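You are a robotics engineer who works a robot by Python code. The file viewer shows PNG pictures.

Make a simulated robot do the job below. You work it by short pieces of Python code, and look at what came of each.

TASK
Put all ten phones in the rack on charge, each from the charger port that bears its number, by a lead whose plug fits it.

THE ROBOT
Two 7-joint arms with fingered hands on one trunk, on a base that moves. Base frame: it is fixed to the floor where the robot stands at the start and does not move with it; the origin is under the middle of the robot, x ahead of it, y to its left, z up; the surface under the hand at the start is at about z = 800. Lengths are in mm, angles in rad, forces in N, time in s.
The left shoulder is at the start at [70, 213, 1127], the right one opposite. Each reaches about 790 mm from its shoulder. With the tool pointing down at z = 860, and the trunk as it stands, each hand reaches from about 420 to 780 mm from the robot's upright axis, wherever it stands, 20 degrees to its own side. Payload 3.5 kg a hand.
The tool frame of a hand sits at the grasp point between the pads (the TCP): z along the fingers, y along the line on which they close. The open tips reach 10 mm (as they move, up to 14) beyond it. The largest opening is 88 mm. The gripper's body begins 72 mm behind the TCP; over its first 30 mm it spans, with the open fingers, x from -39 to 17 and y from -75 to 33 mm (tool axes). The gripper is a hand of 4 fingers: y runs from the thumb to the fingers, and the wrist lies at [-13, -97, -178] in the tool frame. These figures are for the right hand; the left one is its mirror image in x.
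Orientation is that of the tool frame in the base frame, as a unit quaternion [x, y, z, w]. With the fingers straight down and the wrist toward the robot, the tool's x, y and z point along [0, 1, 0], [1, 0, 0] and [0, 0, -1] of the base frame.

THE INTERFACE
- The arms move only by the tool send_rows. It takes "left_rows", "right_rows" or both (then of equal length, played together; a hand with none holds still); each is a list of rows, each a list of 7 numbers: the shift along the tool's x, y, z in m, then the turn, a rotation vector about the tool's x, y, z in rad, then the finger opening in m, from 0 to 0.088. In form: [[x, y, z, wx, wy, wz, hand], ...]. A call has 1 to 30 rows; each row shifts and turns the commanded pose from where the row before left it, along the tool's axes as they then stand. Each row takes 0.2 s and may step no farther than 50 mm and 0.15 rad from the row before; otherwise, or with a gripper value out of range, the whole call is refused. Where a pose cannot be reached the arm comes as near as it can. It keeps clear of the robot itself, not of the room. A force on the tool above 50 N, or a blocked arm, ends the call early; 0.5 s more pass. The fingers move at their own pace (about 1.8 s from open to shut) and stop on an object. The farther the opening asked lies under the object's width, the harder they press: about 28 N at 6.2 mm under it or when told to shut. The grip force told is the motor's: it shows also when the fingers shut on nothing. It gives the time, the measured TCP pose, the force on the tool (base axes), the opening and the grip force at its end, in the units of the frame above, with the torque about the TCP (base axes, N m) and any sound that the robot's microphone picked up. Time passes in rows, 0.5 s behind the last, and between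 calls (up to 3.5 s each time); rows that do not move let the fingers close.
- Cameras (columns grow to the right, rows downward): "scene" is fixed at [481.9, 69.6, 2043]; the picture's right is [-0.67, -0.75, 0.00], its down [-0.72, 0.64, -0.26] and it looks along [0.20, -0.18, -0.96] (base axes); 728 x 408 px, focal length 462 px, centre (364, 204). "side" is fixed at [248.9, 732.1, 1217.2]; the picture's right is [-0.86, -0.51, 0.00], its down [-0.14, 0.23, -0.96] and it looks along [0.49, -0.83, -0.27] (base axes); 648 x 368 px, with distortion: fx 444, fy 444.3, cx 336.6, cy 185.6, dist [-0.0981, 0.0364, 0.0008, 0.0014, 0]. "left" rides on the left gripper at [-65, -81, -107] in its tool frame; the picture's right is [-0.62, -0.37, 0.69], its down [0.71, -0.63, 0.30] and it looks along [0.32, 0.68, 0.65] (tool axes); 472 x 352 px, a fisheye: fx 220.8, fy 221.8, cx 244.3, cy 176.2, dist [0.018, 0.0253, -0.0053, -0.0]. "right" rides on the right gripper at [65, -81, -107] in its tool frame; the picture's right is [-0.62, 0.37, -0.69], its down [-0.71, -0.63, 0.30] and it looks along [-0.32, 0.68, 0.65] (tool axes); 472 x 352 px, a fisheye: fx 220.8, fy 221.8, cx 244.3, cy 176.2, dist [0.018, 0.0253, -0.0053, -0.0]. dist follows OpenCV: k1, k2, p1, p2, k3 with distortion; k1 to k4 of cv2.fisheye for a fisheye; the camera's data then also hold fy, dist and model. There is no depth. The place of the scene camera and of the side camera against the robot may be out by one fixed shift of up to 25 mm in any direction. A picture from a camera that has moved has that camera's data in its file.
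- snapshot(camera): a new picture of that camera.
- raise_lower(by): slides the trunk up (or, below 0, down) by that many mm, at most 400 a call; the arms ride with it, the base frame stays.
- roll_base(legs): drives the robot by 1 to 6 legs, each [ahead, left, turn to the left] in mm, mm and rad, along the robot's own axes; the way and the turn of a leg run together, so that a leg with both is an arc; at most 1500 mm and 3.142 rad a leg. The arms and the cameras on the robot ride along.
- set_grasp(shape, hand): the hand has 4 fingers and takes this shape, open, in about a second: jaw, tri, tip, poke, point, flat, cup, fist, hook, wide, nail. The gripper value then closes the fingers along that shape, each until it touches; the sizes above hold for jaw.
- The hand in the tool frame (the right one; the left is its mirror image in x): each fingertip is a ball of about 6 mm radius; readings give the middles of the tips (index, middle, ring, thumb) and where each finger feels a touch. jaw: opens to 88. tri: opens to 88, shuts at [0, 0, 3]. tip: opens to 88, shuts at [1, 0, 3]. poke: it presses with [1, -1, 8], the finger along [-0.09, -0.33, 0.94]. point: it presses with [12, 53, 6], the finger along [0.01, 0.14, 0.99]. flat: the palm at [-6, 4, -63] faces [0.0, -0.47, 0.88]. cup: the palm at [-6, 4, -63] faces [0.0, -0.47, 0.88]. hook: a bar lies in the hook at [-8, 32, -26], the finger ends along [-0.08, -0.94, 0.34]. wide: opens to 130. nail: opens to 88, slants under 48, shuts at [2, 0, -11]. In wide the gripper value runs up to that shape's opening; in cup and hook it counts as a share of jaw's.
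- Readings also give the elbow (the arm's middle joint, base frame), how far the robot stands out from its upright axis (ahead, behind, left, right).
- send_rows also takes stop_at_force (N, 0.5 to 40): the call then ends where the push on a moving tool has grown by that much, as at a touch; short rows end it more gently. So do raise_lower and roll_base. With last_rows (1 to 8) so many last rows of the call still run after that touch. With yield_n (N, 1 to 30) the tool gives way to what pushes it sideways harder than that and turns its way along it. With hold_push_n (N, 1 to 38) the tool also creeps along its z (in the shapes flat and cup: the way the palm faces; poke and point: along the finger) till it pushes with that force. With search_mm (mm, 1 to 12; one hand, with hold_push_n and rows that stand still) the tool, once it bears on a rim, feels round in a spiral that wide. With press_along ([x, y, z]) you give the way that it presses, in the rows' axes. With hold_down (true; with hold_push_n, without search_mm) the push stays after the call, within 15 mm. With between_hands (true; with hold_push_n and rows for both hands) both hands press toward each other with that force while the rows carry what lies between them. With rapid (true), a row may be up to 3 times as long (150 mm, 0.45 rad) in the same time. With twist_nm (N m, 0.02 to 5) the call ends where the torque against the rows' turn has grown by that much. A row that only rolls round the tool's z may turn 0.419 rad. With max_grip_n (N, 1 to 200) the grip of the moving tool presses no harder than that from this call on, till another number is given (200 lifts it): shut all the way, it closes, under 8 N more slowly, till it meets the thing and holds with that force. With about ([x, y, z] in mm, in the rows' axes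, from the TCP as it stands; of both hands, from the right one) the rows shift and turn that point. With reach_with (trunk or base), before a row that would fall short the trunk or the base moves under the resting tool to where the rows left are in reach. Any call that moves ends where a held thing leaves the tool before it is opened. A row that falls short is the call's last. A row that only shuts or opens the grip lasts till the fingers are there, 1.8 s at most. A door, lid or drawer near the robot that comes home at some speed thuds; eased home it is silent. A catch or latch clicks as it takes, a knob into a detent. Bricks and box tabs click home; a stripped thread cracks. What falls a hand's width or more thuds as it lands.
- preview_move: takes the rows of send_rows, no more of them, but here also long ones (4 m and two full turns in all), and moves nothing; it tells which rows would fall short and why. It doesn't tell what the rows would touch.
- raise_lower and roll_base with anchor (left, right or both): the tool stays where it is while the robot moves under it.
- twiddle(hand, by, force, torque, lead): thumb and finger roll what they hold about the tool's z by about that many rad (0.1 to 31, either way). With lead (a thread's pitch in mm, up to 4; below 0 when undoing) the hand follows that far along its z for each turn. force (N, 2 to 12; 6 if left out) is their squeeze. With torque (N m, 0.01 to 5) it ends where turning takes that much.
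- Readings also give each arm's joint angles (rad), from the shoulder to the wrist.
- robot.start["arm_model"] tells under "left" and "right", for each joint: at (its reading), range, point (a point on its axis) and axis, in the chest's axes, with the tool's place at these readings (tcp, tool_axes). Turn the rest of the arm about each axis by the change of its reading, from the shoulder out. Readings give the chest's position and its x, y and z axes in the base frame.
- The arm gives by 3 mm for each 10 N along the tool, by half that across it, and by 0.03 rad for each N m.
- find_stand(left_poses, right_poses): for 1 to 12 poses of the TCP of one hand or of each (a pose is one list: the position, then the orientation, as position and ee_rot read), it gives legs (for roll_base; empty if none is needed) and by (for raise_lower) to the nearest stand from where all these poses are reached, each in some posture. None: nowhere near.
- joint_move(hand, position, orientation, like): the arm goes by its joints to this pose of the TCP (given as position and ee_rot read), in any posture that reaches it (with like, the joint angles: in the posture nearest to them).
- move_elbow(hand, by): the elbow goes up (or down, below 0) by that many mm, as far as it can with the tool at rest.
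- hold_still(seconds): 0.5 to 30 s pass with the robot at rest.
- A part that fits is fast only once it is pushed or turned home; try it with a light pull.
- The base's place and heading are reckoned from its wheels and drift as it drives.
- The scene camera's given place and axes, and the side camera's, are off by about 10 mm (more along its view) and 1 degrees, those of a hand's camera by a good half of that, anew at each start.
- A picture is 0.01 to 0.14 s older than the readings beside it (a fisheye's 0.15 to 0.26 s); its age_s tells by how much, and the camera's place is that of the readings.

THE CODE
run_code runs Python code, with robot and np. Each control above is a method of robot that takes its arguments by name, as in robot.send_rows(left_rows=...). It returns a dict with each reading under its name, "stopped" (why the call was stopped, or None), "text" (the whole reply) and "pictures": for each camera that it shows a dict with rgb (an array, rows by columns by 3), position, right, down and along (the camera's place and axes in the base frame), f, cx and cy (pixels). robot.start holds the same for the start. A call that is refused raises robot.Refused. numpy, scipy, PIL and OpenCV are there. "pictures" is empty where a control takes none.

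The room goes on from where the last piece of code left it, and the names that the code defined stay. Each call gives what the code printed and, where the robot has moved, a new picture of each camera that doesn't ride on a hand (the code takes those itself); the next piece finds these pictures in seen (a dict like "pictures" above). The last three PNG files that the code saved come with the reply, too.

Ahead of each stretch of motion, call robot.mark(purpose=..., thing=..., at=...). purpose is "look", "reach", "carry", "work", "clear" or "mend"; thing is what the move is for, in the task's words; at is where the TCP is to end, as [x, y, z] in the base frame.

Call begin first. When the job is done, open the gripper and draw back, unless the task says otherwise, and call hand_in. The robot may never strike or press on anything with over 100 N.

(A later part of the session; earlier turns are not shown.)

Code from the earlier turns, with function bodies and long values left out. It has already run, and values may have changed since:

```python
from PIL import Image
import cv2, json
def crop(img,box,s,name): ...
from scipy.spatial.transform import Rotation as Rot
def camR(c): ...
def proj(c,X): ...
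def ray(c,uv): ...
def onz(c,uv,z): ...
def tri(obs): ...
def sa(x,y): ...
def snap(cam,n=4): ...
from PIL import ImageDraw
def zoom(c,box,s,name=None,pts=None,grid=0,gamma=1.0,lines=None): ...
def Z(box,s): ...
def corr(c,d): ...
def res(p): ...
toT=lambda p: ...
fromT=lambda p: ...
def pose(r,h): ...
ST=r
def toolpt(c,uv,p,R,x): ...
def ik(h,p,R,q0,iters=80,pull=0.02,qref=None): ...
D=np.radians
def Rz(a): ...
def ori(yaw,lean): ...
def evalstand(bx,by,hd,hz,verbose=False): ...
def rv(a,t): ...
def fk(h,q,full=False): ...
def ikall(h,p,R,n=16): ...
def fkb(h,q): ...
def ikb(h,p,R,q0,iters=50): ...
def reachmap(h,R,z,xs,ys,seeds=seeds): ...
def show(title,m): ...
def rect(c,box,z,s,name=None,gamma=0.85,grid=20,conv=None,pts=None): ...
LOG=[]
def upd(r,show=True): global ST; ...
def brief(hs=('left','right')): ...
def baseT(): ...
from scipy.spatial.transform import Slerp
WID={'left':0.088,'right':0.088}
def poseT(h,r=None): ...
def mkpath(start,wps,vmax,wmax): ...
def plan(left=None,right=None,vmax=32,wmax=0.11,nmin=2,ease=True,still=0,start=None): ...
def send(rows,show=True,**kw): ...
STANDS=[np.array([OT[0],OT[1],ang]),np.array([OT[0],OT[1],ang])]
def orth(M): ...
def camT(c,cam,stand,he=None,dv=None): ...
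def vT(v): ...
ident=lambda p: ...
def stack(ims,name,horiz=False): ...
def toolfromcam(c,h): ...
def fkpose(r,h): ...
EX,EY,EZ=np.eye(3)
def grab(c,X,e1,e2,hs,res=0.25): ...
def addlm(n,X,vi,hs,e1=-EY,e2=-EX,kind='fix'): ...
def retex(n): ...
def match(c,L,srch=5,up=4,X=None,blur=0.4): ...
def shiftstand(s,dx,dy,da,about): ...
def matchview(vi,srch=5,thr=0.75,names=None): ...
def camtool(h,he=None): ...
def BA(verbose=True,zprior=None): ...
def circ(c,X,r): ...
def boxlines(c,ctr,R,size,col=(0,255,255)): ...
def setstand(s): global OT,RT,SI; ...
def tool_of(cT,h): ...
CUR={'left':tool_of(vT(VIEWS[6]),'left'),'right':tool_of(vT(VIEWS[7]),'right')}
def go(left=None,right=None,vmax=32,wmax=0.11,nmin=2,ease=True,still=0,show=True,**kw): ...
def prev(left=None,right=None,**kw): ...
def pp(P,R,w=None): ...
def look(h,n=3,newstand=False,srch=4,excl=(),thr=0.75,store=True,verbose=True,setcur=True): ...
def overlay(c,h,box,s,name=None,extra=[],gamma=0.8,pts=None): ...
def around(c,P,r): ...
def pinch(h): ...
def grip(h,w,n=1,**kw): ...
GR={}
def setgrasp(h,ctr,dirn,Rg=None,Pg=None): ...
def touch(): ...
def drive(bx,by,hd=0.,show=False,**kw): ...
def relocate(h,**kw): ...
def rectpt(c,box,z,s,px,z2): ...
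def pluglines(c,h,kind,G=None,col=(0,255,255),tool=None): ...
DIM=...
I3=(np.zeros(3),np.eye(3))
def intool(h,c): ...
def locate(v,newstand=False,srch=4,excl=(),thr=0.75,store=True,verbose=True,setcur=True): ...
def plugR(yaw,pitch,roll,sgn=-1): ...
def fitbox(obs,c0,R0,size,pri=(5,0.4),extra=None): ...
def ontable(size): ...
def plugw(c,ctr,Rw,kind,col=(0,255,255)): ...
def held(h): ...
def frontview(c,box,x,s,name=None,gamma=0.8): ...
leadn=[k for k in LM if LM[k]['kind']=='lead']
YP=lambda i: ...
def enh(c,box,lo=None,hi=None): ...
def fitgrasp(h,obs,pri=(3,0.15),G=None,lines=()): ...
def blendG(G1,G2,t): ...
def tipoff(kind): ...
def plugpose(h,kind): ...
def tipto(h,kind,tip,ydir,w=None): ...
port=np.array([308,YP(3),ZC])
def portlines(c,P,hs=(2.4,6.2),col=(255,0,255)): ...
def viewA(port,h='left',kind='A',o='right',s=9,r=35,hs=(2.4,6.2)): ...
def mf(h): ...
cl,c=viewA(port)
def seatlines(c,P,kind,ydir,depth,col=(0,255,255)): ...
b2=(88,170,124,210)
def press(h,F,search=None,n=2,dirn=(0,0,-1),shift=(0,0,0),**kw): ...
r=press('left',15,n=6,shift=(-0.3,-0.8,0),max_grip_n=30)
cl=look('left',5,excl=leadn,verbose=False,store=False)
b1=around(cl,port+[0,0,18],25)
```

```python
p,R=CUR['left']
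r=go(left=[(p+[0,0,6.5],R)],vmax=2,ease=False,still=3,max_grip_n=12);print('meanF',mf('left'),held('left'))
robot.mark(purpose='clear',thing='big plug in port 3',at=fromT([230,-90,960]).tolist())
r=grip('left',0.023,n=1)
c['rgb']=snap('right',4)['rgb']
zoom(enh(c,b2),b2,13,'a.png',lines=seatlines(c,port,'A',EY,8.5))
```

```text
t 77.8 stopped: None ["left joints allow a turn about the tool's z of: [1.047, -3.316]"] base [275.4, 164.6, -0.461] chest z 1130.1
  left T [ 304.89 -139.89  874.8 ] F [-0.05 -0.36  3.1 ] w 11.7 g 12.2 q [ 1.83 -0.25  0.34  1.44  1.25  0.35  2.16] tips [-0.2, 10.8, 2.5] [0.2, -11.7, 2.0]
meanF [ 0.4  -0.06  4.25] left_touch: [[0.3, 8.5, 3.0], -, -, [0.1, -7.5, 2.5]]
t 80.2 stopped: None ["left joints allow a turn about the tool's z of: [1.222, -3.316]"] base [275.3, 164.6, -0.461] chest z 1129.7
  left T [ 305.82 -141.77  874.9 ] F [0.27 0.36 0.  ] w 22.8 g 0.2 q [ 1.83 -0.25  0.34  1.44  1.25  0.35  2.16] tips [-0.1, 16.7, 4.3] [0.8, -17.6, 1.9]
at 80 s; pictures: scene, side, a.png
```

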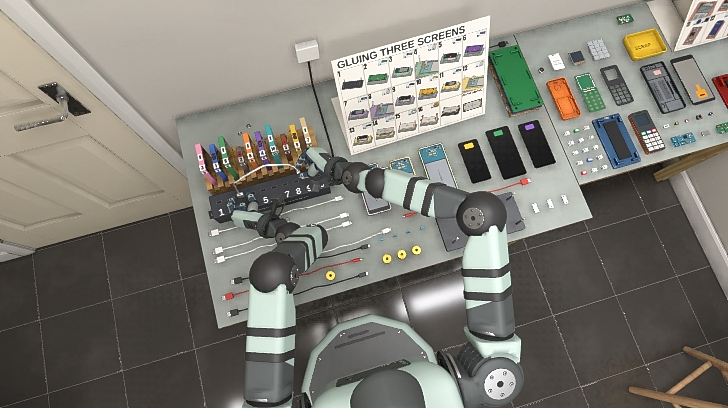

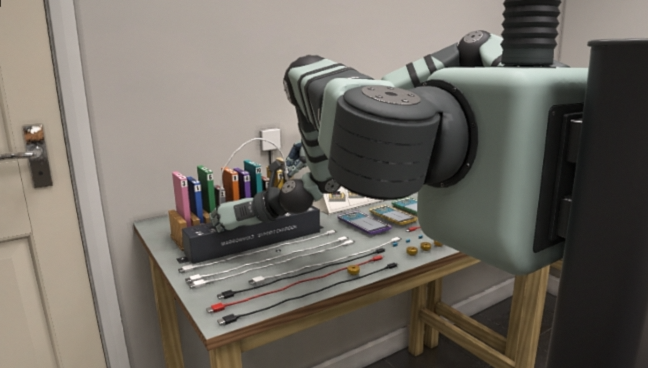

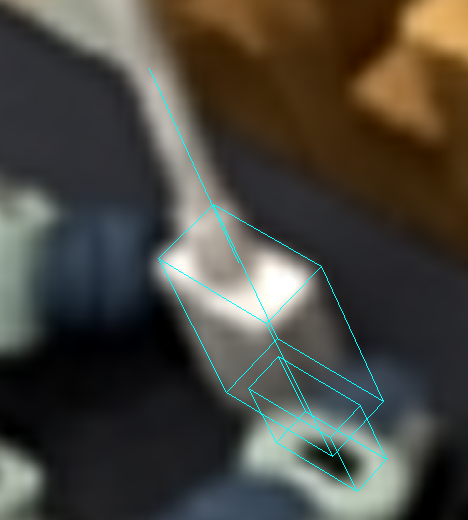

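```python
def drive(bx,by,hd=0.,show=False,**kw):
    b=baseT();d=Rz(-b[2])@np.array([bx-b[0],by-b[1],0]);phi=hd-b[2]
    if abs(phi)<0.025: phi=0.
    leg=Rz(-phi/2)@d/np.sinc(phi/2/np.pi);off={h:CUR[h][0][2]-poseT(h)[0][2] for h in CUR}
    r=robot.roll_base(legs=[[float(leg[0]),float(leg[1]),float(phi)]],**kw);upd(r,show)
    STANDS.append(STANDS[SI].copy());setstand(len(STANDS)-1)
    for h in CUR:
        p,R=poseT(h);CUR[h]=(p+[0,0,np.clip(off[h],-2,2)*0.7],R)
    print('drive: stopped',r['stopped'],'baseT',baseT(),[l for l in r['text'].split('\n') if 'heard' in l]);return r
p,R=CUR['left']
wl=[(p+[-22,0,14],R),(p+[-60,3,40],R),pp((215,-125,940),ori(D(20),D(-40)))]
wr=[pp((302,-303,965),ori(0,D(40))),pp((312,-295,1005),ori(0,D(40))),pp((360,-280,1030),ori(0,D(40)))]
r=prev(left=wl,right=wr)
if 'every row' in r['text']:
    go(left=wl,right=wr,vmax=25)
    robot.mark(purpose='carry',thing='small plug to phone 3',at=fromT([400,-80,990]).tolist())
    drive(-305,-160);c=relocate('right',excl=leadn);print(held('right'))
    zoom(c,(0,0,472,352),2.5,'a.png',lines=pluglines(c,'right','W'))
```

```text
16 ['every row is in reach']
t 84.8 stopped: None ["left joints allow a turn about the tool's z of: [2.269, -4.189]", "right joints allow a turn about the tool's z of: [0.698, -1.047]"] base [275.3, 164.6, -0.461] chest z 1129.1
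  left T [ 217.9  -123.18  937.6 ] F [-0.13  0.49 -0.5 ] w 22.7 g 0.1 q [ 2.45  0.4  -0.18  2.05 -0.46  0.32  0.14] tips [-0.2, 18.7, 4.0] [0.8, -17.6, 1.9]
  right T [ 361.74 -283.23 1034.4 ] F [-0.13  1.16 -0.8 ] w 11.1 g 4.3 q [ 2.    0.08  0.89  1.04  0.31 -0.25  0.05] tips [1.0, 10.4, 3.1] [-0.3, -9.8, 1.9]
drive: stopped None baseT [-306.7  -162.52   -0.01] []
right n 10 inl 9 med 0.22 dv [-1.58  6.49 -0.85] [0.94 0.36 5.98] sd [0.53 0.5  0.57] top1 top4 top5 lab0 lab2 lab3 lab4 lab6 lab1
baseT [-308.02 -159.67   -0.  ]
  pinch at [ 378.49  -92.97 1029.98] was [ 380.29  -99.54 1030.64] dR [-0.25 -0.49  6.8 ]
right_touch: [[-0.4, 7.2, 2.7], -, -, [-0.3, -5.2, 3.4]]
at 87 s; pictures: scene, side, a.png
```

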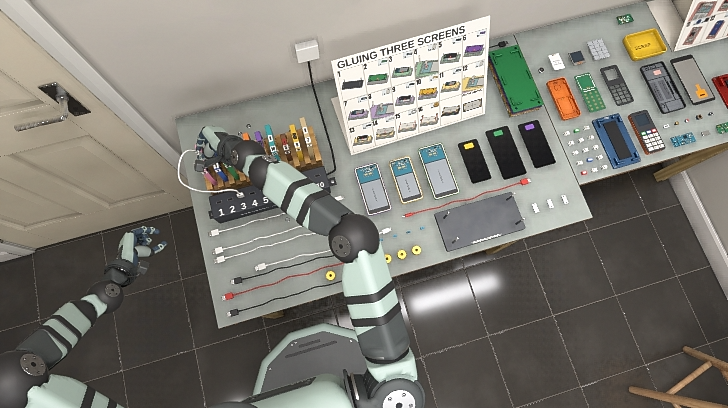

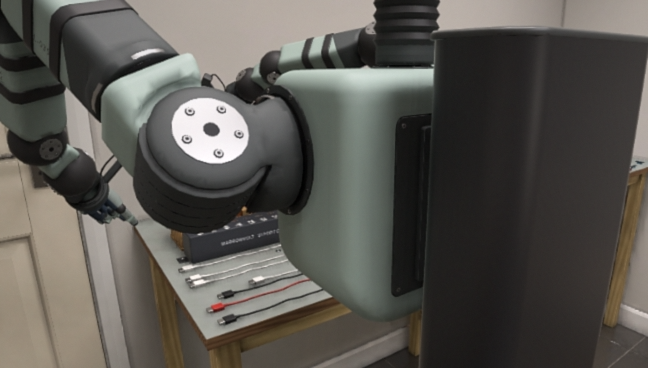

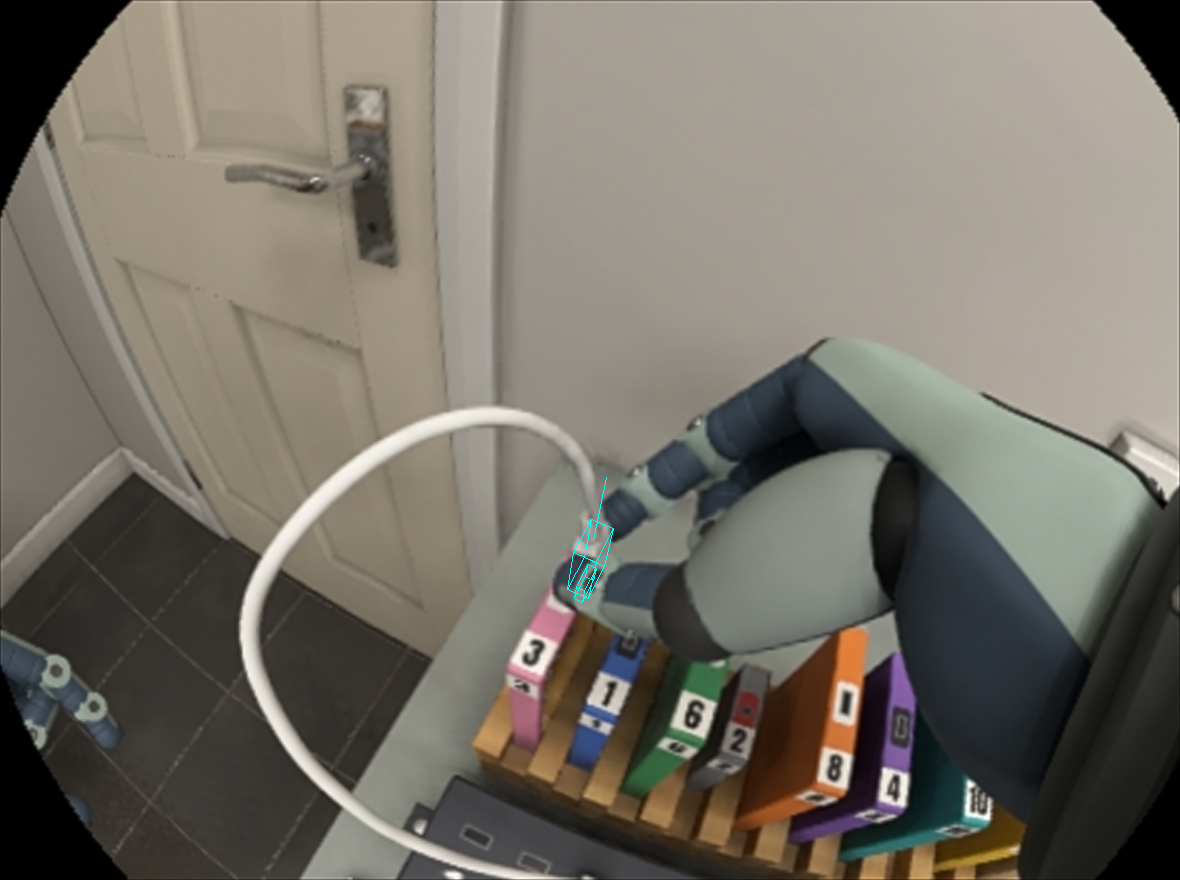

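```python
c['rgb']=snap('right',10)['rgb'];cl=look('left',10,excl=leadn)
t=pinch('right');b1=around(cl,t+[0,0,-5],25);b2=(212,180,262,240)
stack([zoom(cl,(0,0,472,352),1.5,lines=pluglines(cl,'right','W')),zoom(c,(170,190,400,330),3)],'b.png',True)
stack([stack([zoom(enh(x,b_),b_,10,grid=10,lines=pluglines(x,'right','W') if k else None) for k in(0,1)],None,True) for x,b_ in((cl,b1),(c,b2))],'a.png')
```

```text
left n 13 inl 12 med 0.18 dv [-0.46 -2.6  -1.69] [-0.57  0.68  0.57] sd [0.49 0.5  0.51] n1 n2 n3 n4 n5 lab0 lab2 lab3 lab4 lab1 txt0 txt1
  pinch at [233.39  59.14 932.9 ] was [233.37  60.62 934.02] dR [0.56 2.17 0.01]
at 87 s; pictures: b.png, a.png
```

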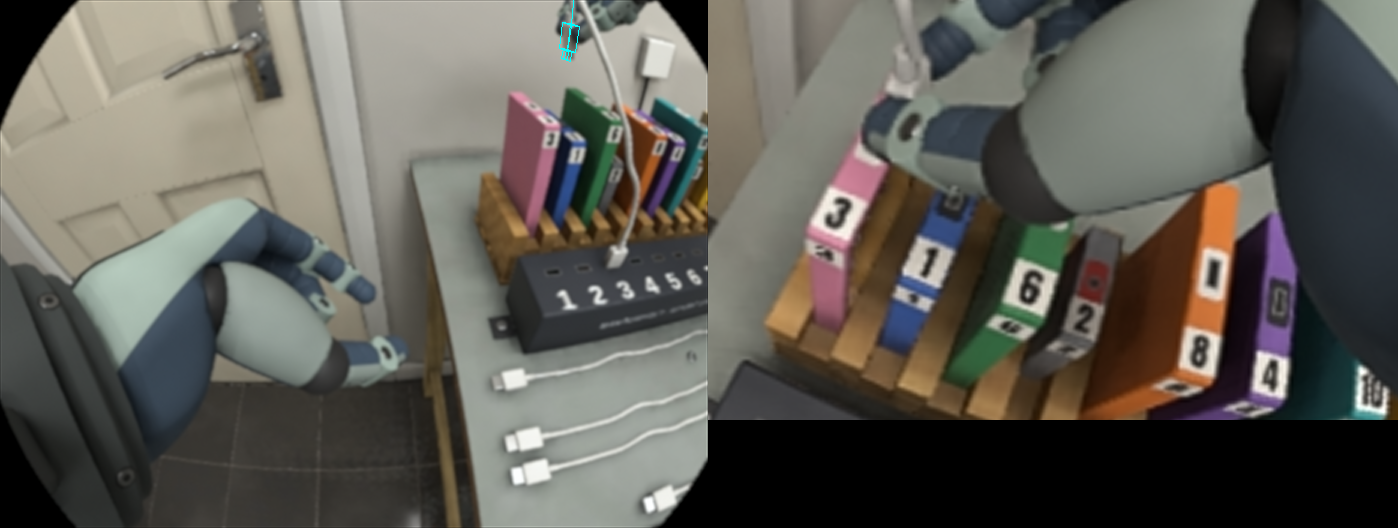

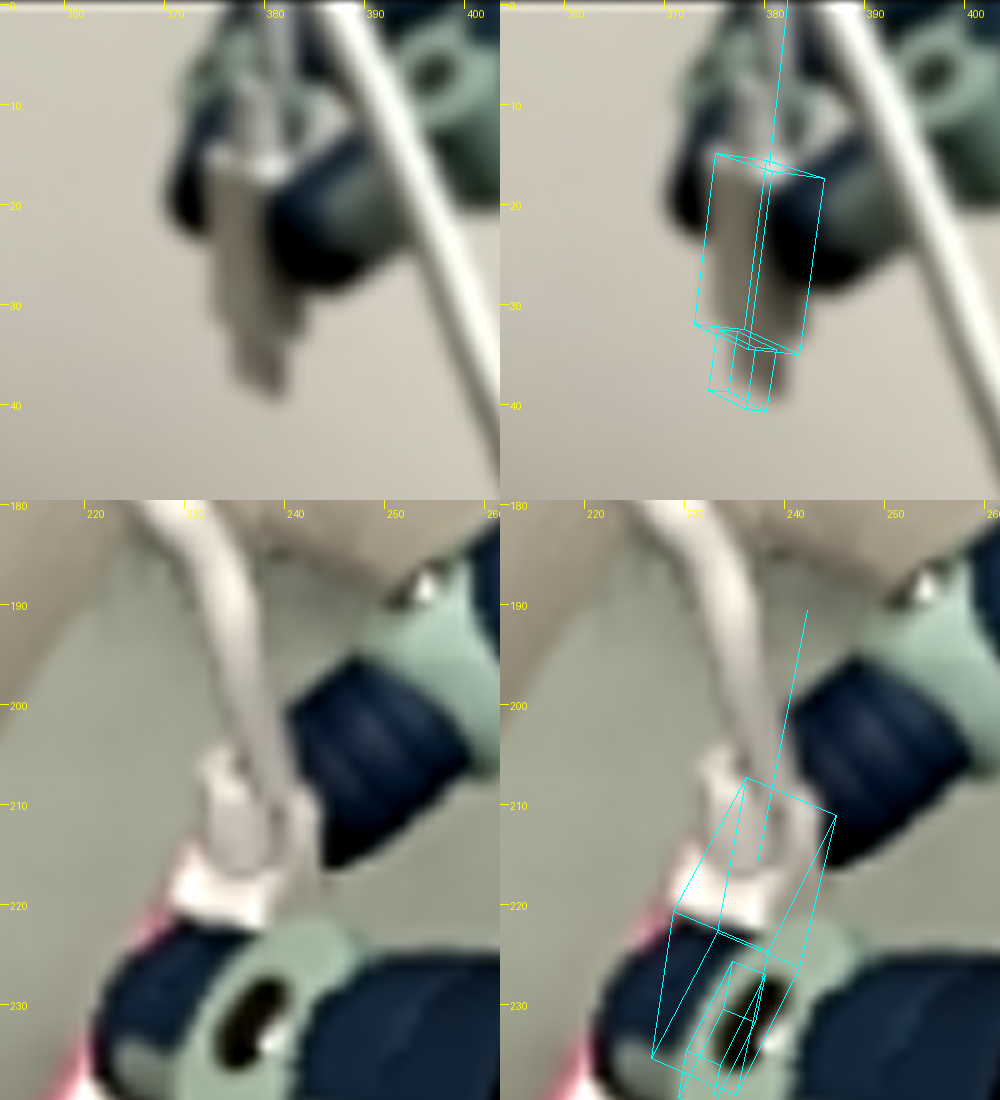

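```python
b=np.array(DIM['W'][0])/2;sh=np.array([1.3,4.15,7]);z1=Z(b1,10);z2=Z(b2,10)
ob=[(cl,(b[0],b[1],-b[2]),z1(208,152)),(cl,(b[0],-b[1],-b[2]),z1(272,175)),(cl,(b[0],b[1],b[2]),z1(213,315)),(cl,(-b[0],-b[1],b[2]),z1(310,337)),
(cl,(sh[0],sh[1],b[2]+sh[2]),z1(232,380)),(cl,(-sh[0],-sh[1],b[2]+sh[2]),z1(290,400)),(cl,(0,0,-b[2]-8),z1(250,85)),
(c,(b[0],-b[1],-b[2]),z2(166,403)),(c,(-b[0],-b[1],-b[2]),z2(264,430)),(c,(-b[0],b[1],-b[2]),z2(327,300)),(c,(0,0,-b[2]-8),z2(225,277))]
G=fitgrasp('right',ob,pri=(3,0.3));print(G,np.degrees(np.arctan2(G[1][2,2],-G[1][0,2])))
stack([zoom(enh(x,b_),b_,10,grid=10,lines=pluglines(x,'right','W',G=G)) for x,b_ in((cl,b1),(c,b2))],'a.png',True)
```

```text
res [-0.3 -0.3 -1.3 -0.1 -0.4  0.6  1.   0.9  0.2 -0.   0.3  0.   1.5  0.2 -0.4  0.7 -0.9  0.7 -0.4 -1.5  1.2 -0.8] 
d [ 0.89 -0.93  0.73] rot deg [ -3.39 -11.55  -1.15] sd [0.42 0.27 0.26 1.4  1.21 1.75]
(array([-2.72,  0.19,  5.81]), array([[ 0.63,  0.06, -0.77],
       [-0.01,  1.  ,  0.06],
       [ 0.77, -0.03,  0.63]])) 39.468417575858695
at 87 s; pictures: a.png
```

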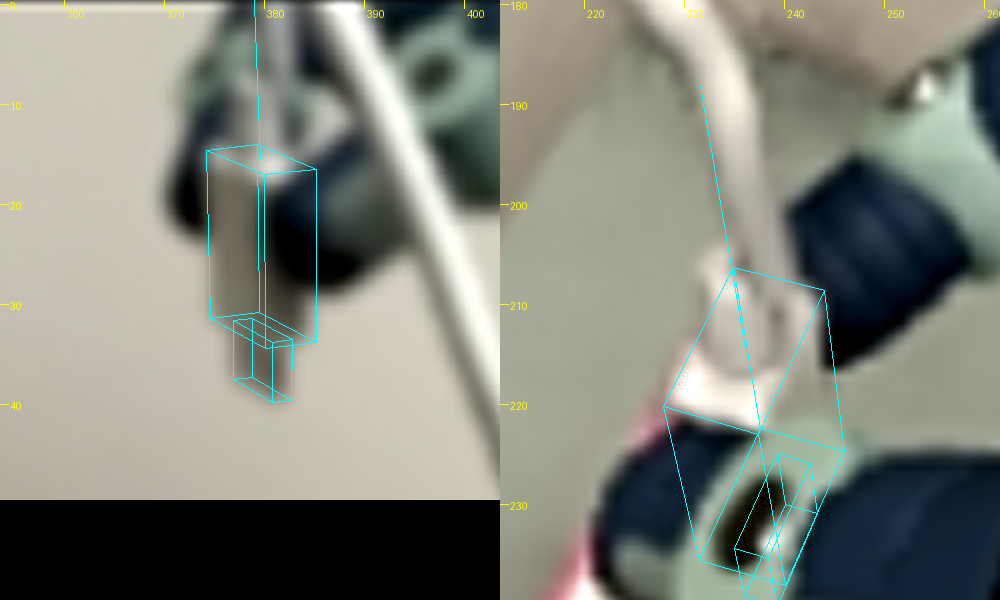

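```python
GR['right']=(np.array([-2.7,0.4,5.8]),blendG(GR['right'],G,0.92)[1])
TOP=[963.4,947.2,969.7,919.9,957.6,951.2,967.7,923.,943.3,961.4]
sock=np.array([400,YP(1),TOP[0]])
wr=[tipto('right','W',sock+[0,0,7],EX)];wl=[pp((335,55,900),ori(D(5),D(-42)))]
r=prev(left=wl*2,right=wr+[tipto('right','W',sock+[0,0,-12],EX)])
if 'every row' in r['text']:
    go(left=wl,right=wr,vmax=18,wmax=0.06);print(held('right'))
    c=look('right',8,excl=leadn);cl=look('left',8,excl=leadn);print(plugpose('right','W')[0]-sock)
    b1=around(cl,sock+[0,0,14],25);b2=(212,190,262,260)
    stack([stack([zoom(enh(x,b_),b_,10,grid=10,lines=pluglines(x,'right','W')+portlines(x,sock,(4.4,1.5)) if k else None) for k in(0,1)],None,True) for x,b_ in((cl,b1),(c,b2))],'a.png')
```

```text
6 ['every row is in reach']
t 89.1 stopped: None ["left joints allow a turn about the tool's z of: [0.698, -1.745]", "right joints allow a turn about the tool's z of: [0.524, -0.698]"] base [370.7, 317.4, -0.467] chest z 1129.0
  left T [337.04  59.09 906.4 ] F [-0.22 -0.22  0.  ] w 22.7 g 0.0 q [ 2.05  0.42 -0.02  1.35 -0.62 -0.1   0.15] tips [-0.2, 18.7, 4.0] [0.8, -17.6, 1.9]
  right T [400.24 -80.6  994.  ] F [ 0.22 -0.67 -0.6 ] w 10.2 g 3.9 q [ 1.81  0.07  0.94  0.87  0.18 -0.28  0.08] tips [-0.2, 11.2, 2.9] [-0.2, -9.9, 2.1]
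right_touch: [[-0.4, 7.8, 3.4], -, -, [-0.4, -5.2, 2.1]]
right n 6 inl 6 med 0.21 dv [-1.15 -2.66 -1.16] [-1.03  0.68 -1.22] sd [0.36 0.35 0.58] top1 lab0 lab2 lab3 lab4 lab1
  pinch at [398.47 -80.92 990.46] was [399.09 -79.81 990.46] dR [-0.65  0.87  0.23]
left n 6 inl 6 med 0.15 dv [-1.32 -3.78 -0.74] [-2.85  0.81 -2.09] sd [0.43 0.47 0.44] n1 n2 n3 lab0 lab2 lab1
  pinch at [334.39  53.76 901.27] was [335.  55. 900.] dR [0.3  0.64 0.75]
[-0.63 -1.13  7.  ]
at 89 s; pictures: scene, side, a.png
```

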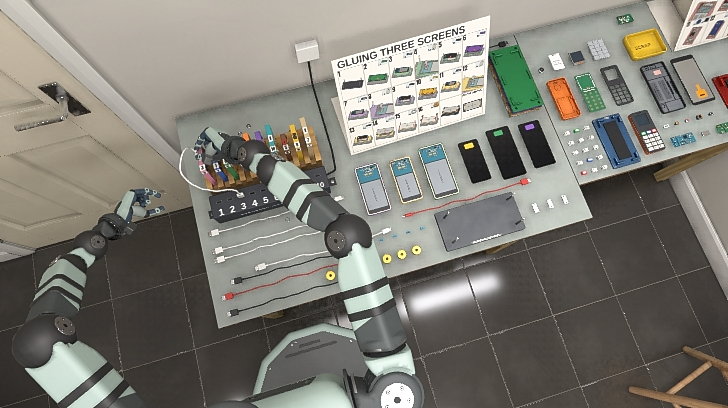

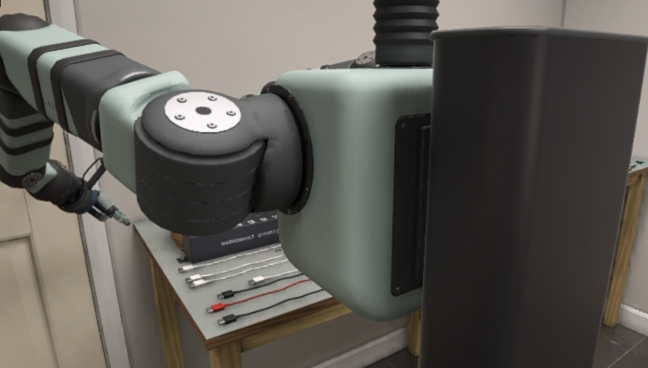

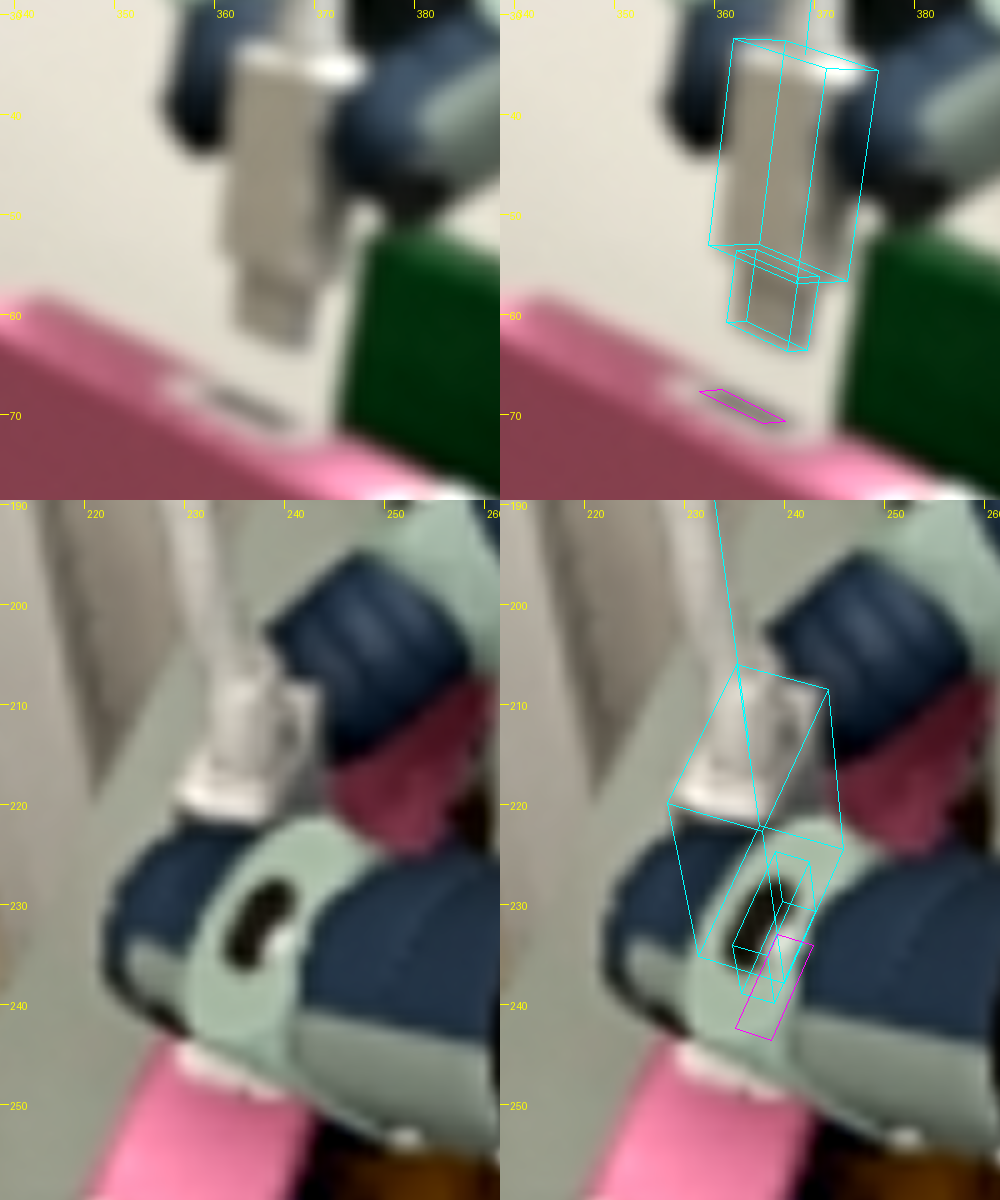

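```python
robot.mark(purpose='work',thing='small plug into phone 3',at=fromT(sock+[0,0,12]).tolist())
CUR['right']=(CUR['right'][0]+[-0.12,-0.12,0],CUR['right'][1])
z0=poseT('right')[0][2];t0=plugpose('right','W')[0]
r=go(right=[tipto('right','W',sock+[0,0,3],EX),tipto('right','W',sock+[0,0,-8],EX)],vmax=2,ease=False,stop_at_force=2)
print('tip depth by reading',t0[2]+poseT('right')[0][2]-z0-sock[2],held('right'))
cl['rgb']=snap('left',8)['rgb'];c=look('right',6,excl=leadn);print(plugpose('right','W')[0]-sock)
stack([zoom(enh(cl,b1),b1,10,grid=10),zoom(enh(cl,b1),b1,10,lines=pluglines(cl,'right','W')+portlines(cl,sock,(4.4,1.5))),zoom(enh(c,b2),b2,8,lines=pluglines(c,'right','W')+portlines(c,sock,(4.4,1.5)))],'a.png',True)
```

```text
t 90.9 stopped: stopped in row 7 (right hand): the force on the tool changed by as much as was asked; the commanded pose now lies on the row's line, as far along as the tool got ["right joints allow a turn about the tool's z of: [0.524, -0.698]", "stopped in row 7 (right hand): the force on the tool changed by as much as was asked; the commanded pose now lies on the row's line, as far along as the tool got"] base [370.8, 317.4, -0.467] chest z 1129.0
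  right T [399.84 -79.79 987.  ] F [-0.71 -0.81  0.2 ] w 10.2 g 4.5 q [ 1.79  0.06  0.94  0.85  0.17 -0.28  0.07] tips [-0.2, 11.2, 2.9] [-0.2, -9.9, 2.1]
tip depth by reading -0.0009871994224113223 right_touch: [[0.8, 6.4, 3.4], -, -, [0.3, -4.8, 1.9]]
right n 5 inl 2 med 0.75 dv [-0.52 -2.05  0.02] [-1.29  0.51 -0.52] sd [0.37 0.39 0.68] lab2 lab3
  pinch at [398.85 -78.78 983.77] was [399.04 -76.89 984.58] dR [-0.02  0.65 -0.69]
[-0.25  1.03  0.31]
at 91 s; pictures: scene, side, a.png
```

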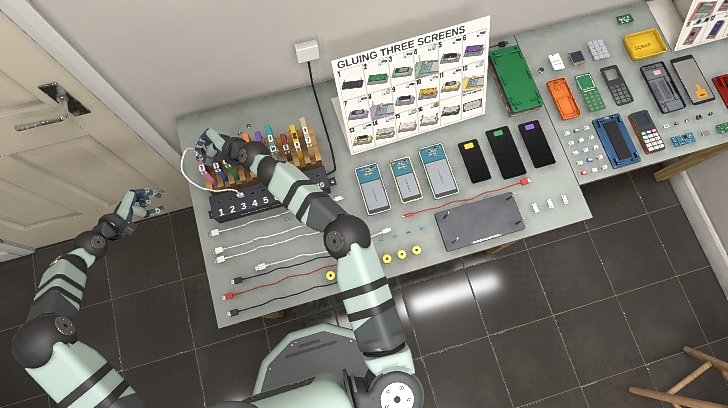

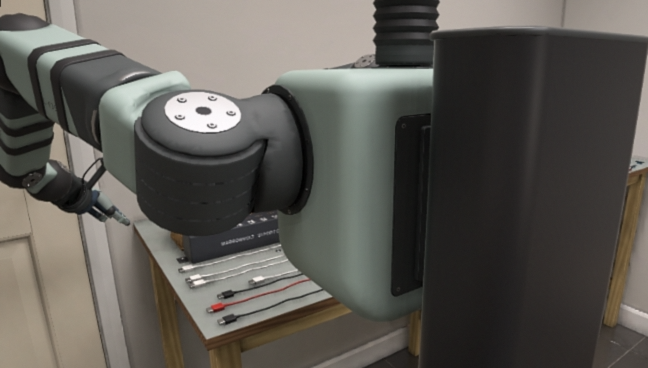

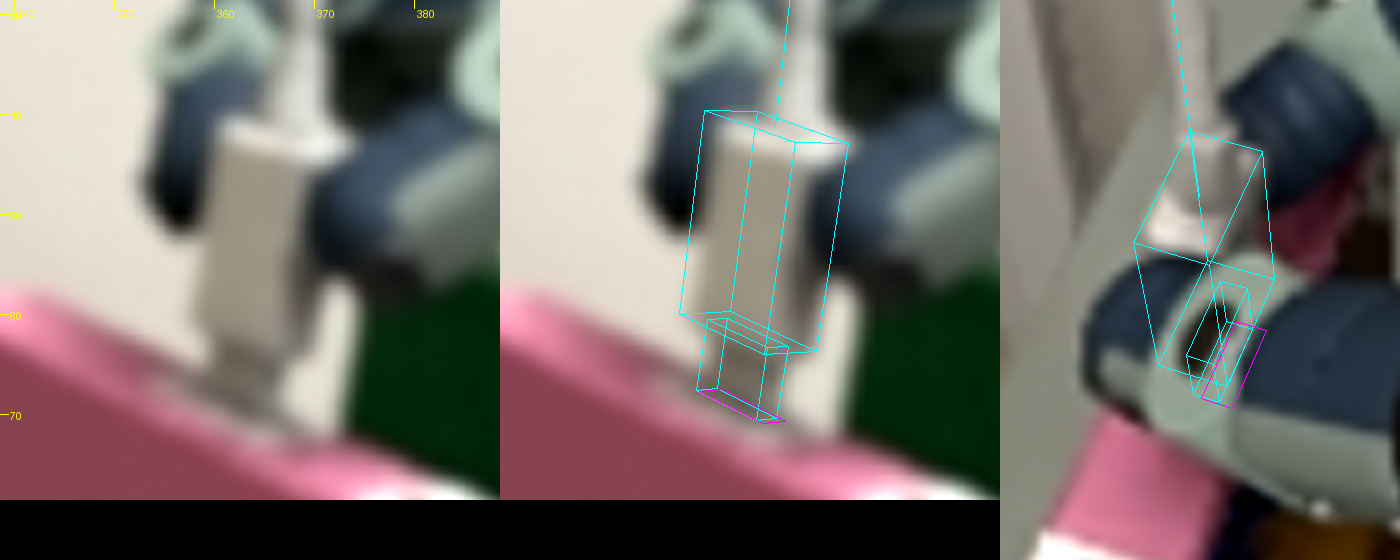

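```python
def viewP(sock,kind='W',h='right',o='left',hs=(4.4,1.5),ydir=EX,depths=None,r=25,up=10):
    c1=look(o,6,excl=leadn,verbose=False,store=False);c2=look(h,5,excl=leadn,verbose=False,store=False);print('tip-socket',plugpose(h,kind)[0]-sock)
    b1=around(c1,sock+[0,0,up],r);b2=around(c2,pinch(h),25);s=250/r
    ims=[zoom(enh(c1,b1),b1,s,grid=10),zoom(enh(c1,b1),b1,s,lines=(pluglines(c1,h,kind) if depths is None else seatlines(c1,sock,kind,ydir,depths))+portlines(c1,sock,hs)),zoom(enh(c2,b2),b2,10,lines=pluglines(c2,h,kind))]
    stack(ims,'a.png',True);return c1,c2,b1,b2
p,R=CUR['right'];z0=poseT('right')[0][2]
r=go(right=[(p+[0,0,-7],R)],vmax=1.4,ease=False,stop_at_force=5,max_grip_n=16)
print('went',poseT('right')[0][2]-z0,held('right'))
cl,c,b1,b2=viewP(sock)
```

```text
t 92.9 stopped: stopped in row 5 (right hand): the force on the tool changed by as much as was asked; the commanded pose now lies on the row's line, as far along as the tool got ["right joints allow a turn about the tool's z of: [0.524, -0.698]", "stopped in row 5 (right hand): the force on the tool changed by as much as was asked; the commanded pose now lies on the row's line, as far along as the tool got"] base [370.7, 317.4, -0.467] chest z 1130.1
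  right T [400.02 -81.72 982.7 ] F [-1.34 -0.9   2.8 ] w 7.7 g 16.0 q [ 1.78  0.06  0.93  0.85  0.16 -0.28  0.07] tips [4.9, 9.2, 2.7] [0.1, -8.7, 1.7]
went -4.2999999999999545 right_touch: [[4.9, 6.3, 2.4], -, -, [0.6, -4.7, 1.9]]
tip-socket [-0.38  0.3  -3.37]
at 93 s; pictures: scene, side, a.png
```

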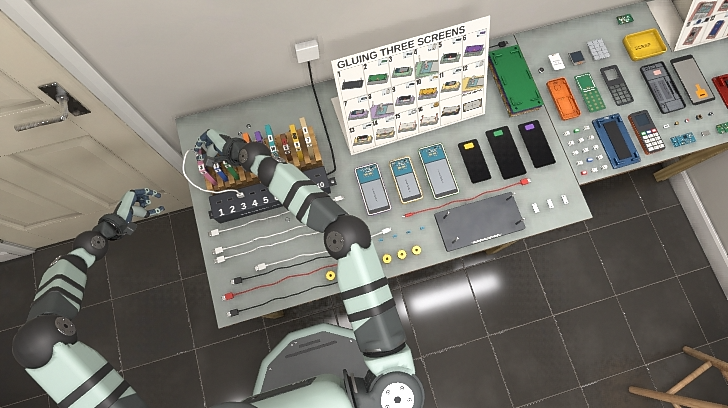

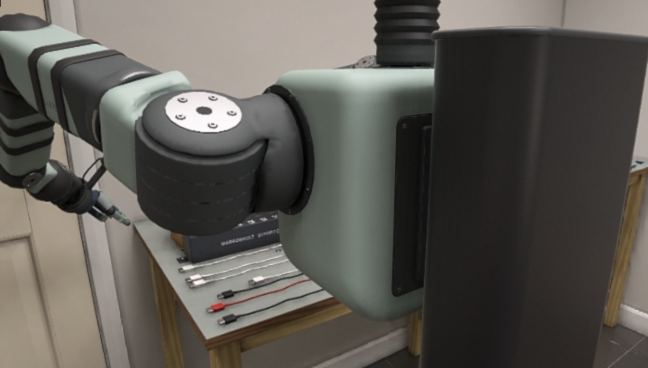

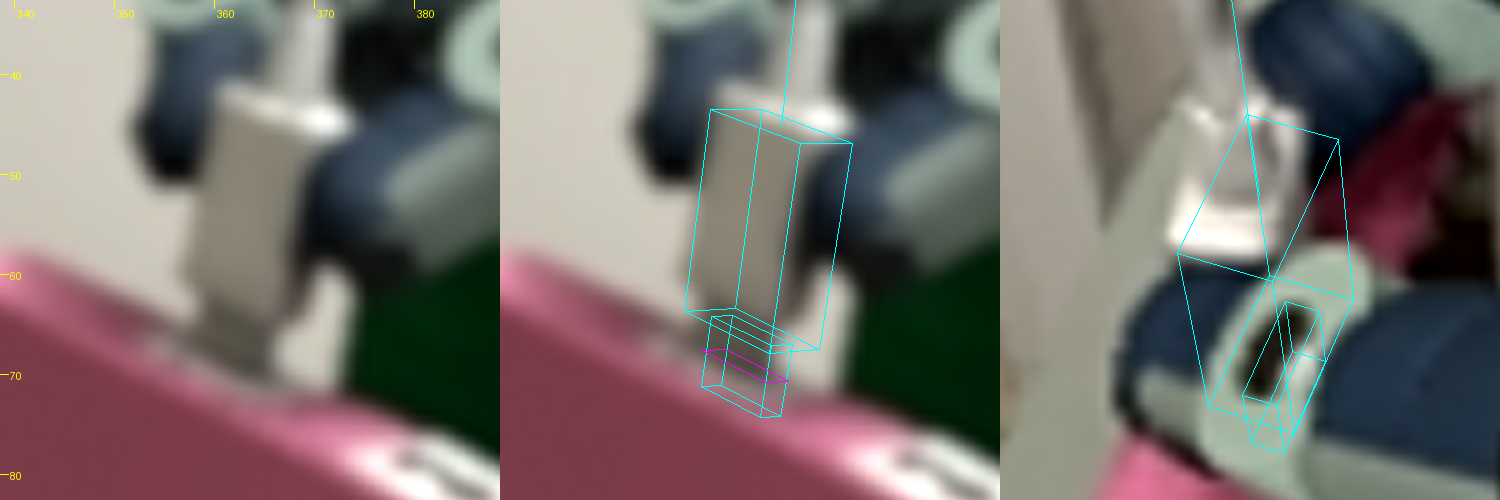

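```python
robot.mark(purpose='mend',thing='small plug into phone 3',at=fromT(sock+[0,0,24]).tolist())
p,R=CUR['right']
wl=[pp((270,20,895),ori(0,D(-15))),pp((262,-22,885),ori(D(-12),D(-8)))]
r=prev(left=wl)
go(right=[(p+[0,0,9],R)],vmax=4,ease=False,max_grip_n=16)
if 'every row' in r['text']: go(left=wl,vmax=25)
print(held('right'),ST['right_grip_force'])
cl,c,b1,b2=viewP(sock);print(cl['position'])
zoom(cl,(0,0,472,352),2,'b.png')
```

```text
9 ['every row is in reach']
t 94.0 stopped: None ["right joints allow a turn about the tool's z of: [0.524, -0.698]"] base [370.8, 317.4, -0.467] chest z 1129.0
  right T [401.45 -80.78 991.3 ] F [-0.63  0.8  -0.4 ] w 9.9 g 7.7 q [ 1.8   0.05  0.94  0.85  0.17 -0.29  0.08] tips [1.1, 10.8, 3.0] [4.0, -9.3, 2.0]
t 96.3 stopped: None ["left joints allow a turn about the tool's z of: [1.571, -1.047]"] base [370.7, 317.4, -0.467] chest z 1129.3
  left T [264.85 -19.38 890.3 ] F [ 0.18  0.54 -0.6 ] w 22.7 g 0.0 q [ 2.3  -0.07 -0.08  1.78 -0.32  0.11 -0.06] tips [-0.2, 18.7, 4.0] [0.8, -17.6, 1.9]
right_touch: [[0.0, 6.4, 3.0], -, -, [0.4, -4.2, 1.7]] 8.0
tip-socket [ 0.58 -0.05  4.02]
[ 171.01  -50.67 1004.54]
at 96 s; pictures: scene, side, a.png, b.png
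```

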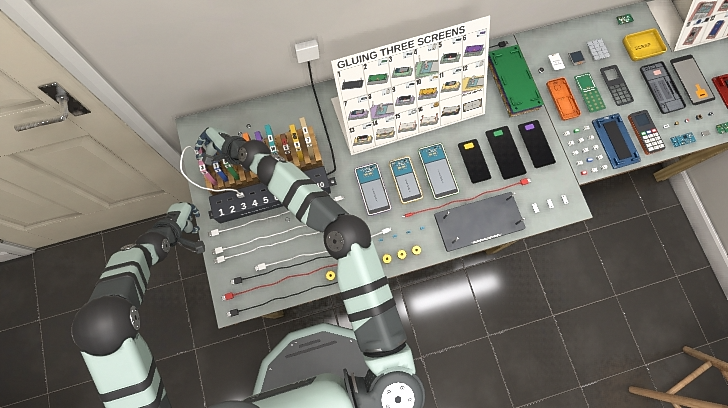

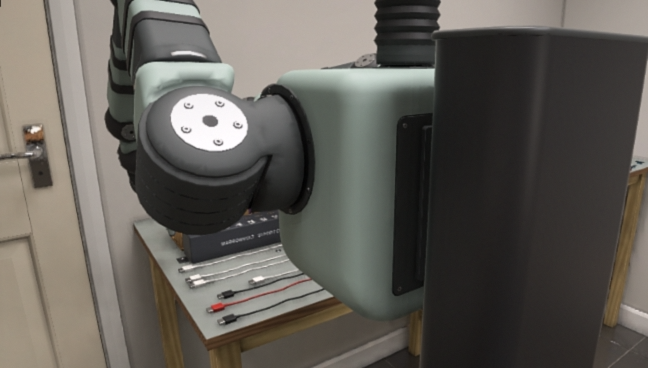

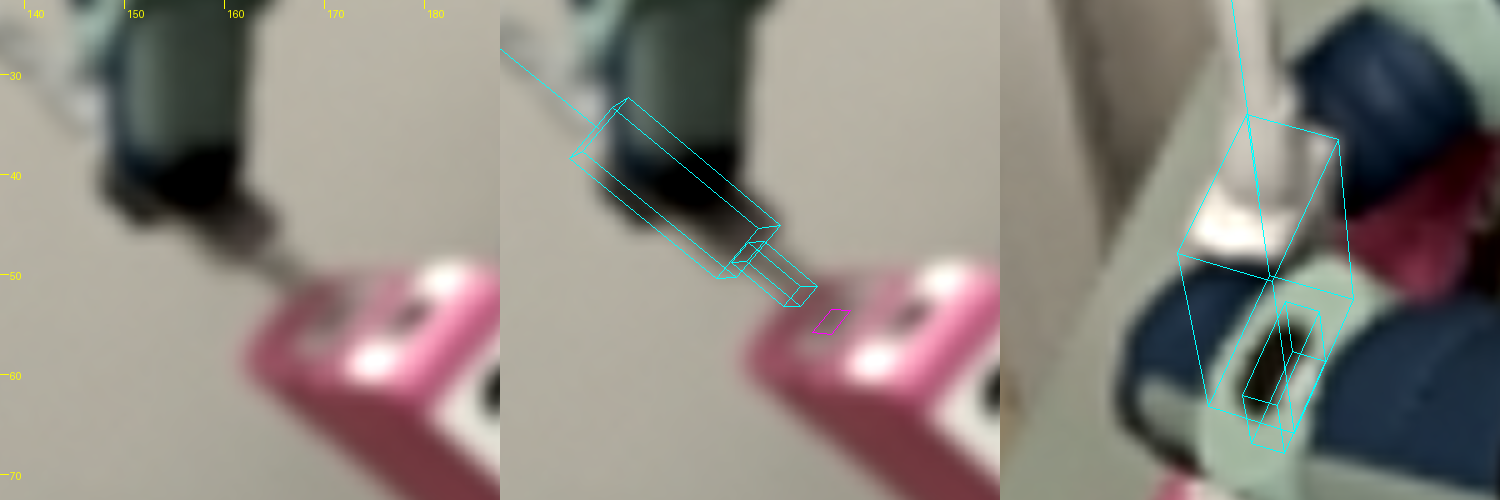

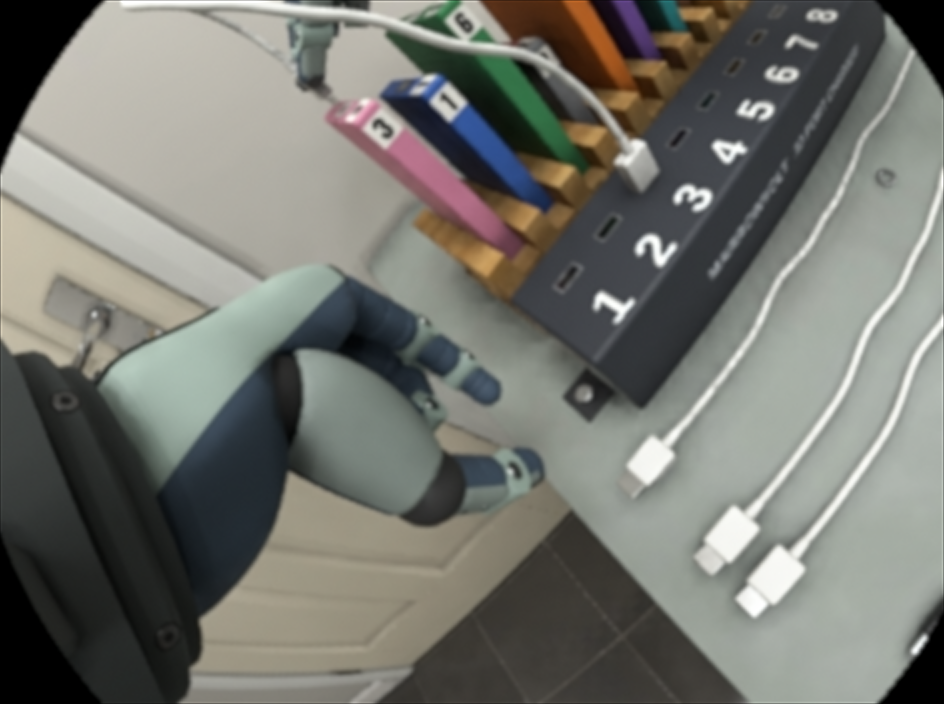

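```python
def upview(c,P,hw=14,zr=(-10,34),s=14,gamma=1.0,marks=()):
    "upright view on the vertical plane through P that faces the camera; returns image and its 'right' direction"
    P=np.array(P,float);d=P-c['position'];d[2]=0;d/=np.linalg.norm(d);e=np.array([d[1],-d[0],0])
    a=(np.arange(int(2*hw*s))+0.5)/s-hw;z=zr[1]-(np.arange(int((zr[1]-zr[0])*s))+0.5)/s
    G=P+a[None,:,None]*e+z[:,None,None]*EZ;uv=proj(c,G.reshape(-1,3)).reshape(len(z),len(a),2).astype(np.float32)
    o=cv2.remap(np.asarray(c['rgb'],np.float32),uv[...,0],uv[...,1],cv2.INTER_LANCZOS4);l,h=np.percentile(o,[0.5,99.8]);o=np.clip((o-l)/(h-l),0,1)**gamma*255
    im=Image.fromarray(o.astype(np.uint8));dr=ImageDraw.Draw(im);W,H=im.size
    for k in range(-int(hw),int(hw)+1):
        x=(k+hw)*s;dr.line([(x,H-(12 if k%5==0 else 5)),(x,H)],fill=(255,255,0));dr.line([(x,0),(x,12 if k%5==0 else 5)],fill=(255,255,0))
    for k in range(int(zr[0]),int(zr[1])+1):
        y=(zr[1]-k)*s;dr.line([(0,y),(12 if k%5==0 else 5,y)],fill=(255,255,0))
        if k%5==0: dr.text((14,y-5),str(k),fill=(255,255,0))
    for k in range(int(zr[0]),int(zr[1]),2): y=(zr[1]-k)*s;dr.line([(hw*s,y),(hw*s,y+3)],fill=(255,0,255))
    return im,e
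cl['rgb']=snap('left',12)['rgb'];c['rgb']=snap('right',8)['rgb']
im,e=upview(cl,sock,s=16);print(e)
stack([im,rect(c,(355,400,-125,-65),TOP[0],10,conv=ident,grid=5,gamma=1)],'a.png',True)
```

```text
[-0.13 -0.99  0.  ]
at 96 s; pictures: a.png
```

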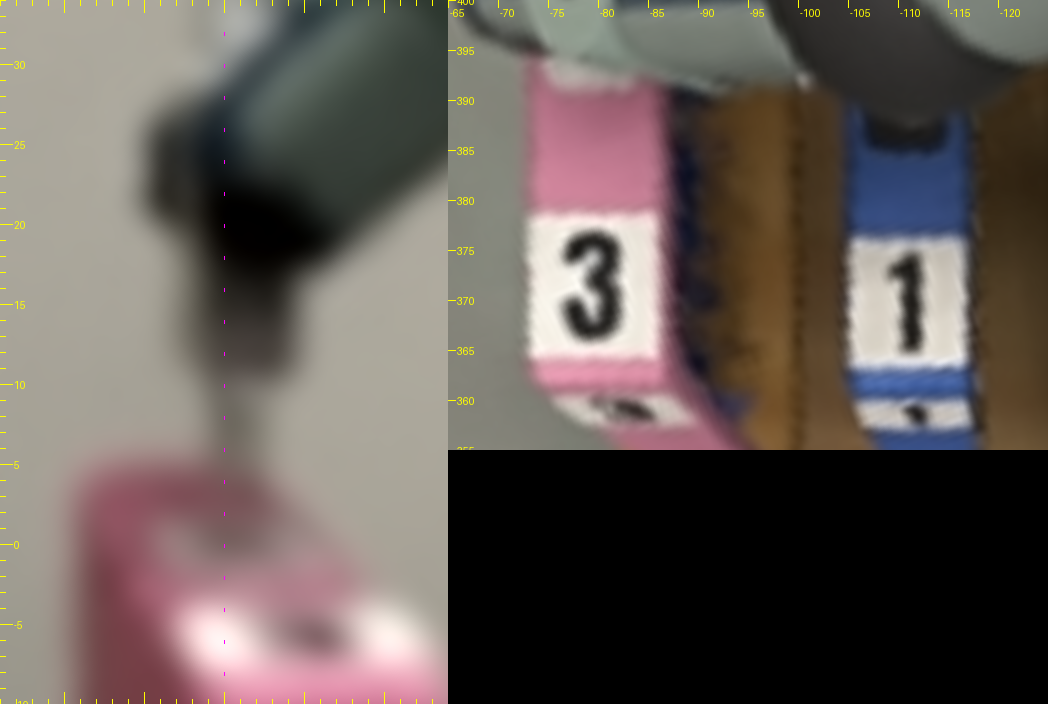

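```python
def tiptilt(h,kind,tip,ydir,top=(0,0),w=None):
    "as tipto, with the plug's top leaning by the angles top=(toward +X, toward +Y), about its tip"
    p,R,_=tipto(h,kind,tip,ydir);A=Rot.from_rotvec([-top[1],top[0],0]).as_matrix();t=np.array(tip,float)
    return (t+A@(p-t),A@R,w)
def settip(h,kind,tip):
    "shift the grasp model so that the plug's tip is where it was measured"
    t,_=plugpose(h,kind);o,Rp=GR[h];GR[h]=(o+CUR[h][1].T@(np.array(tip,float)-t),Rp)
def rowsof(h,wps,per):
    p,R=CUR[h];rows=[]
    for (q,S_,*_),n in zip(wps,per):
        sl=Slerp([0,1],Rot.from_matrix([R,S_]));p0=p
        for k in range(1,n+1):
            pn=p0+(q-p0)*k/n;Rn=sl(k/n).as_matrix();rows.append([*map(float,R.T@(pn-p)/1000),*map(float,Rot.from_matrix(R.T@Rn).as_rotvec()),WID[h]]);p,R=pn,Rn
    return rows,(p,R)
def steps(h,wps,per,still=0,**kw):
    rows,end=rowsof(h,wps,per);p0,R0=poseT(h);r=robot.send_rows(**{h+'_rows':rows+[[0,0,0,0,0,0,WID[h]]]*still},**kw);upd(r,False)
    p1,R1=poseT(h);st=CUR[h]
    CUR[h]=end if not r['stopped'] else (st[0]+p1-p0,end[1] if Rot.from_matrix(R1.T@end[1]).magnitude()<0.012 else R1)
    print('t',r['t'],'stopped',bool(r['stopped']),[l for l in r['text'].split('\n') if 'heard' in l],'cmd',end[0]-st[0],'read',p1-p0,'F',mf(h),'g',r[h+'_grip_force'],held(h));return r
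sk=sock+[0,-0.3,0]
settip('right','W',sk+[1.2,-0.3,3.5])
tl=(D(-7),D(8));f=lambda d,t=tl:tiptilt('right','W',sk+d,EX,t)
steps('right',[f([1.5,-0.6,2.5])],[3])
steps('right',[f([1.5,-0.6,-4])],[5],stop_at_force=1.5)
t=plugpose('right','W')[0]-sk;print('tip',t)
cl['rgb']=snap('left',6)['rgb'];i1,_=upview(cl,sock,s=14)
z=t[2]
steps('right',[f([1.5,1.3,z-1.2]),f([-1.5,1.3,z-2]),f([0,0.3,z-3.3],(0,0))],[2,2,3],still=2)
cl['rgb']=snap('left',6)['rgb'];i2,_=upview(cl,sock,s=14);c=intool('right',snap('right',4))
stack([i1,i2,zoom(c,(212,190,262,250),10,lines=pluglines(c,'right','W',tool=I3))],'a.png',True)
```

```text
t 98.2 stopped False [] cmd [-2.52  2.94 -1.19] read [-2.02  4.25 -1.9 ] F [-0.22 -0.45 -0.1 ] g 6.9 right_touch: [[-0.2, 7.4, 3.1], -, -, [-0.4, -4.8, 2.4]]
t 99.8 stopped True [] cmd [ 0.   0.  -6.5] read [-2.46 -1.79 -2.4 ] F [-0.05  0.76  1.4 ] g 8.1 right_touch: [[0.8, 7.4, 2.9], -, -, [0.4, -4.8, 3.0]]
tip [-0.96 -2.39  0.1 ]
t 101.6 stopped False [] cmd [ 3.76 -0.52 -3.11] read [ 4.88 -0.8  -3.2 ] F [-0.84 -0.43  3.38] g 16.3 right_touch: [[1.5, 6.9, 3.0], -, -, [-0.2, -4.8, 1.8]]
at 102 s; pictures: scene, side, a.png
```

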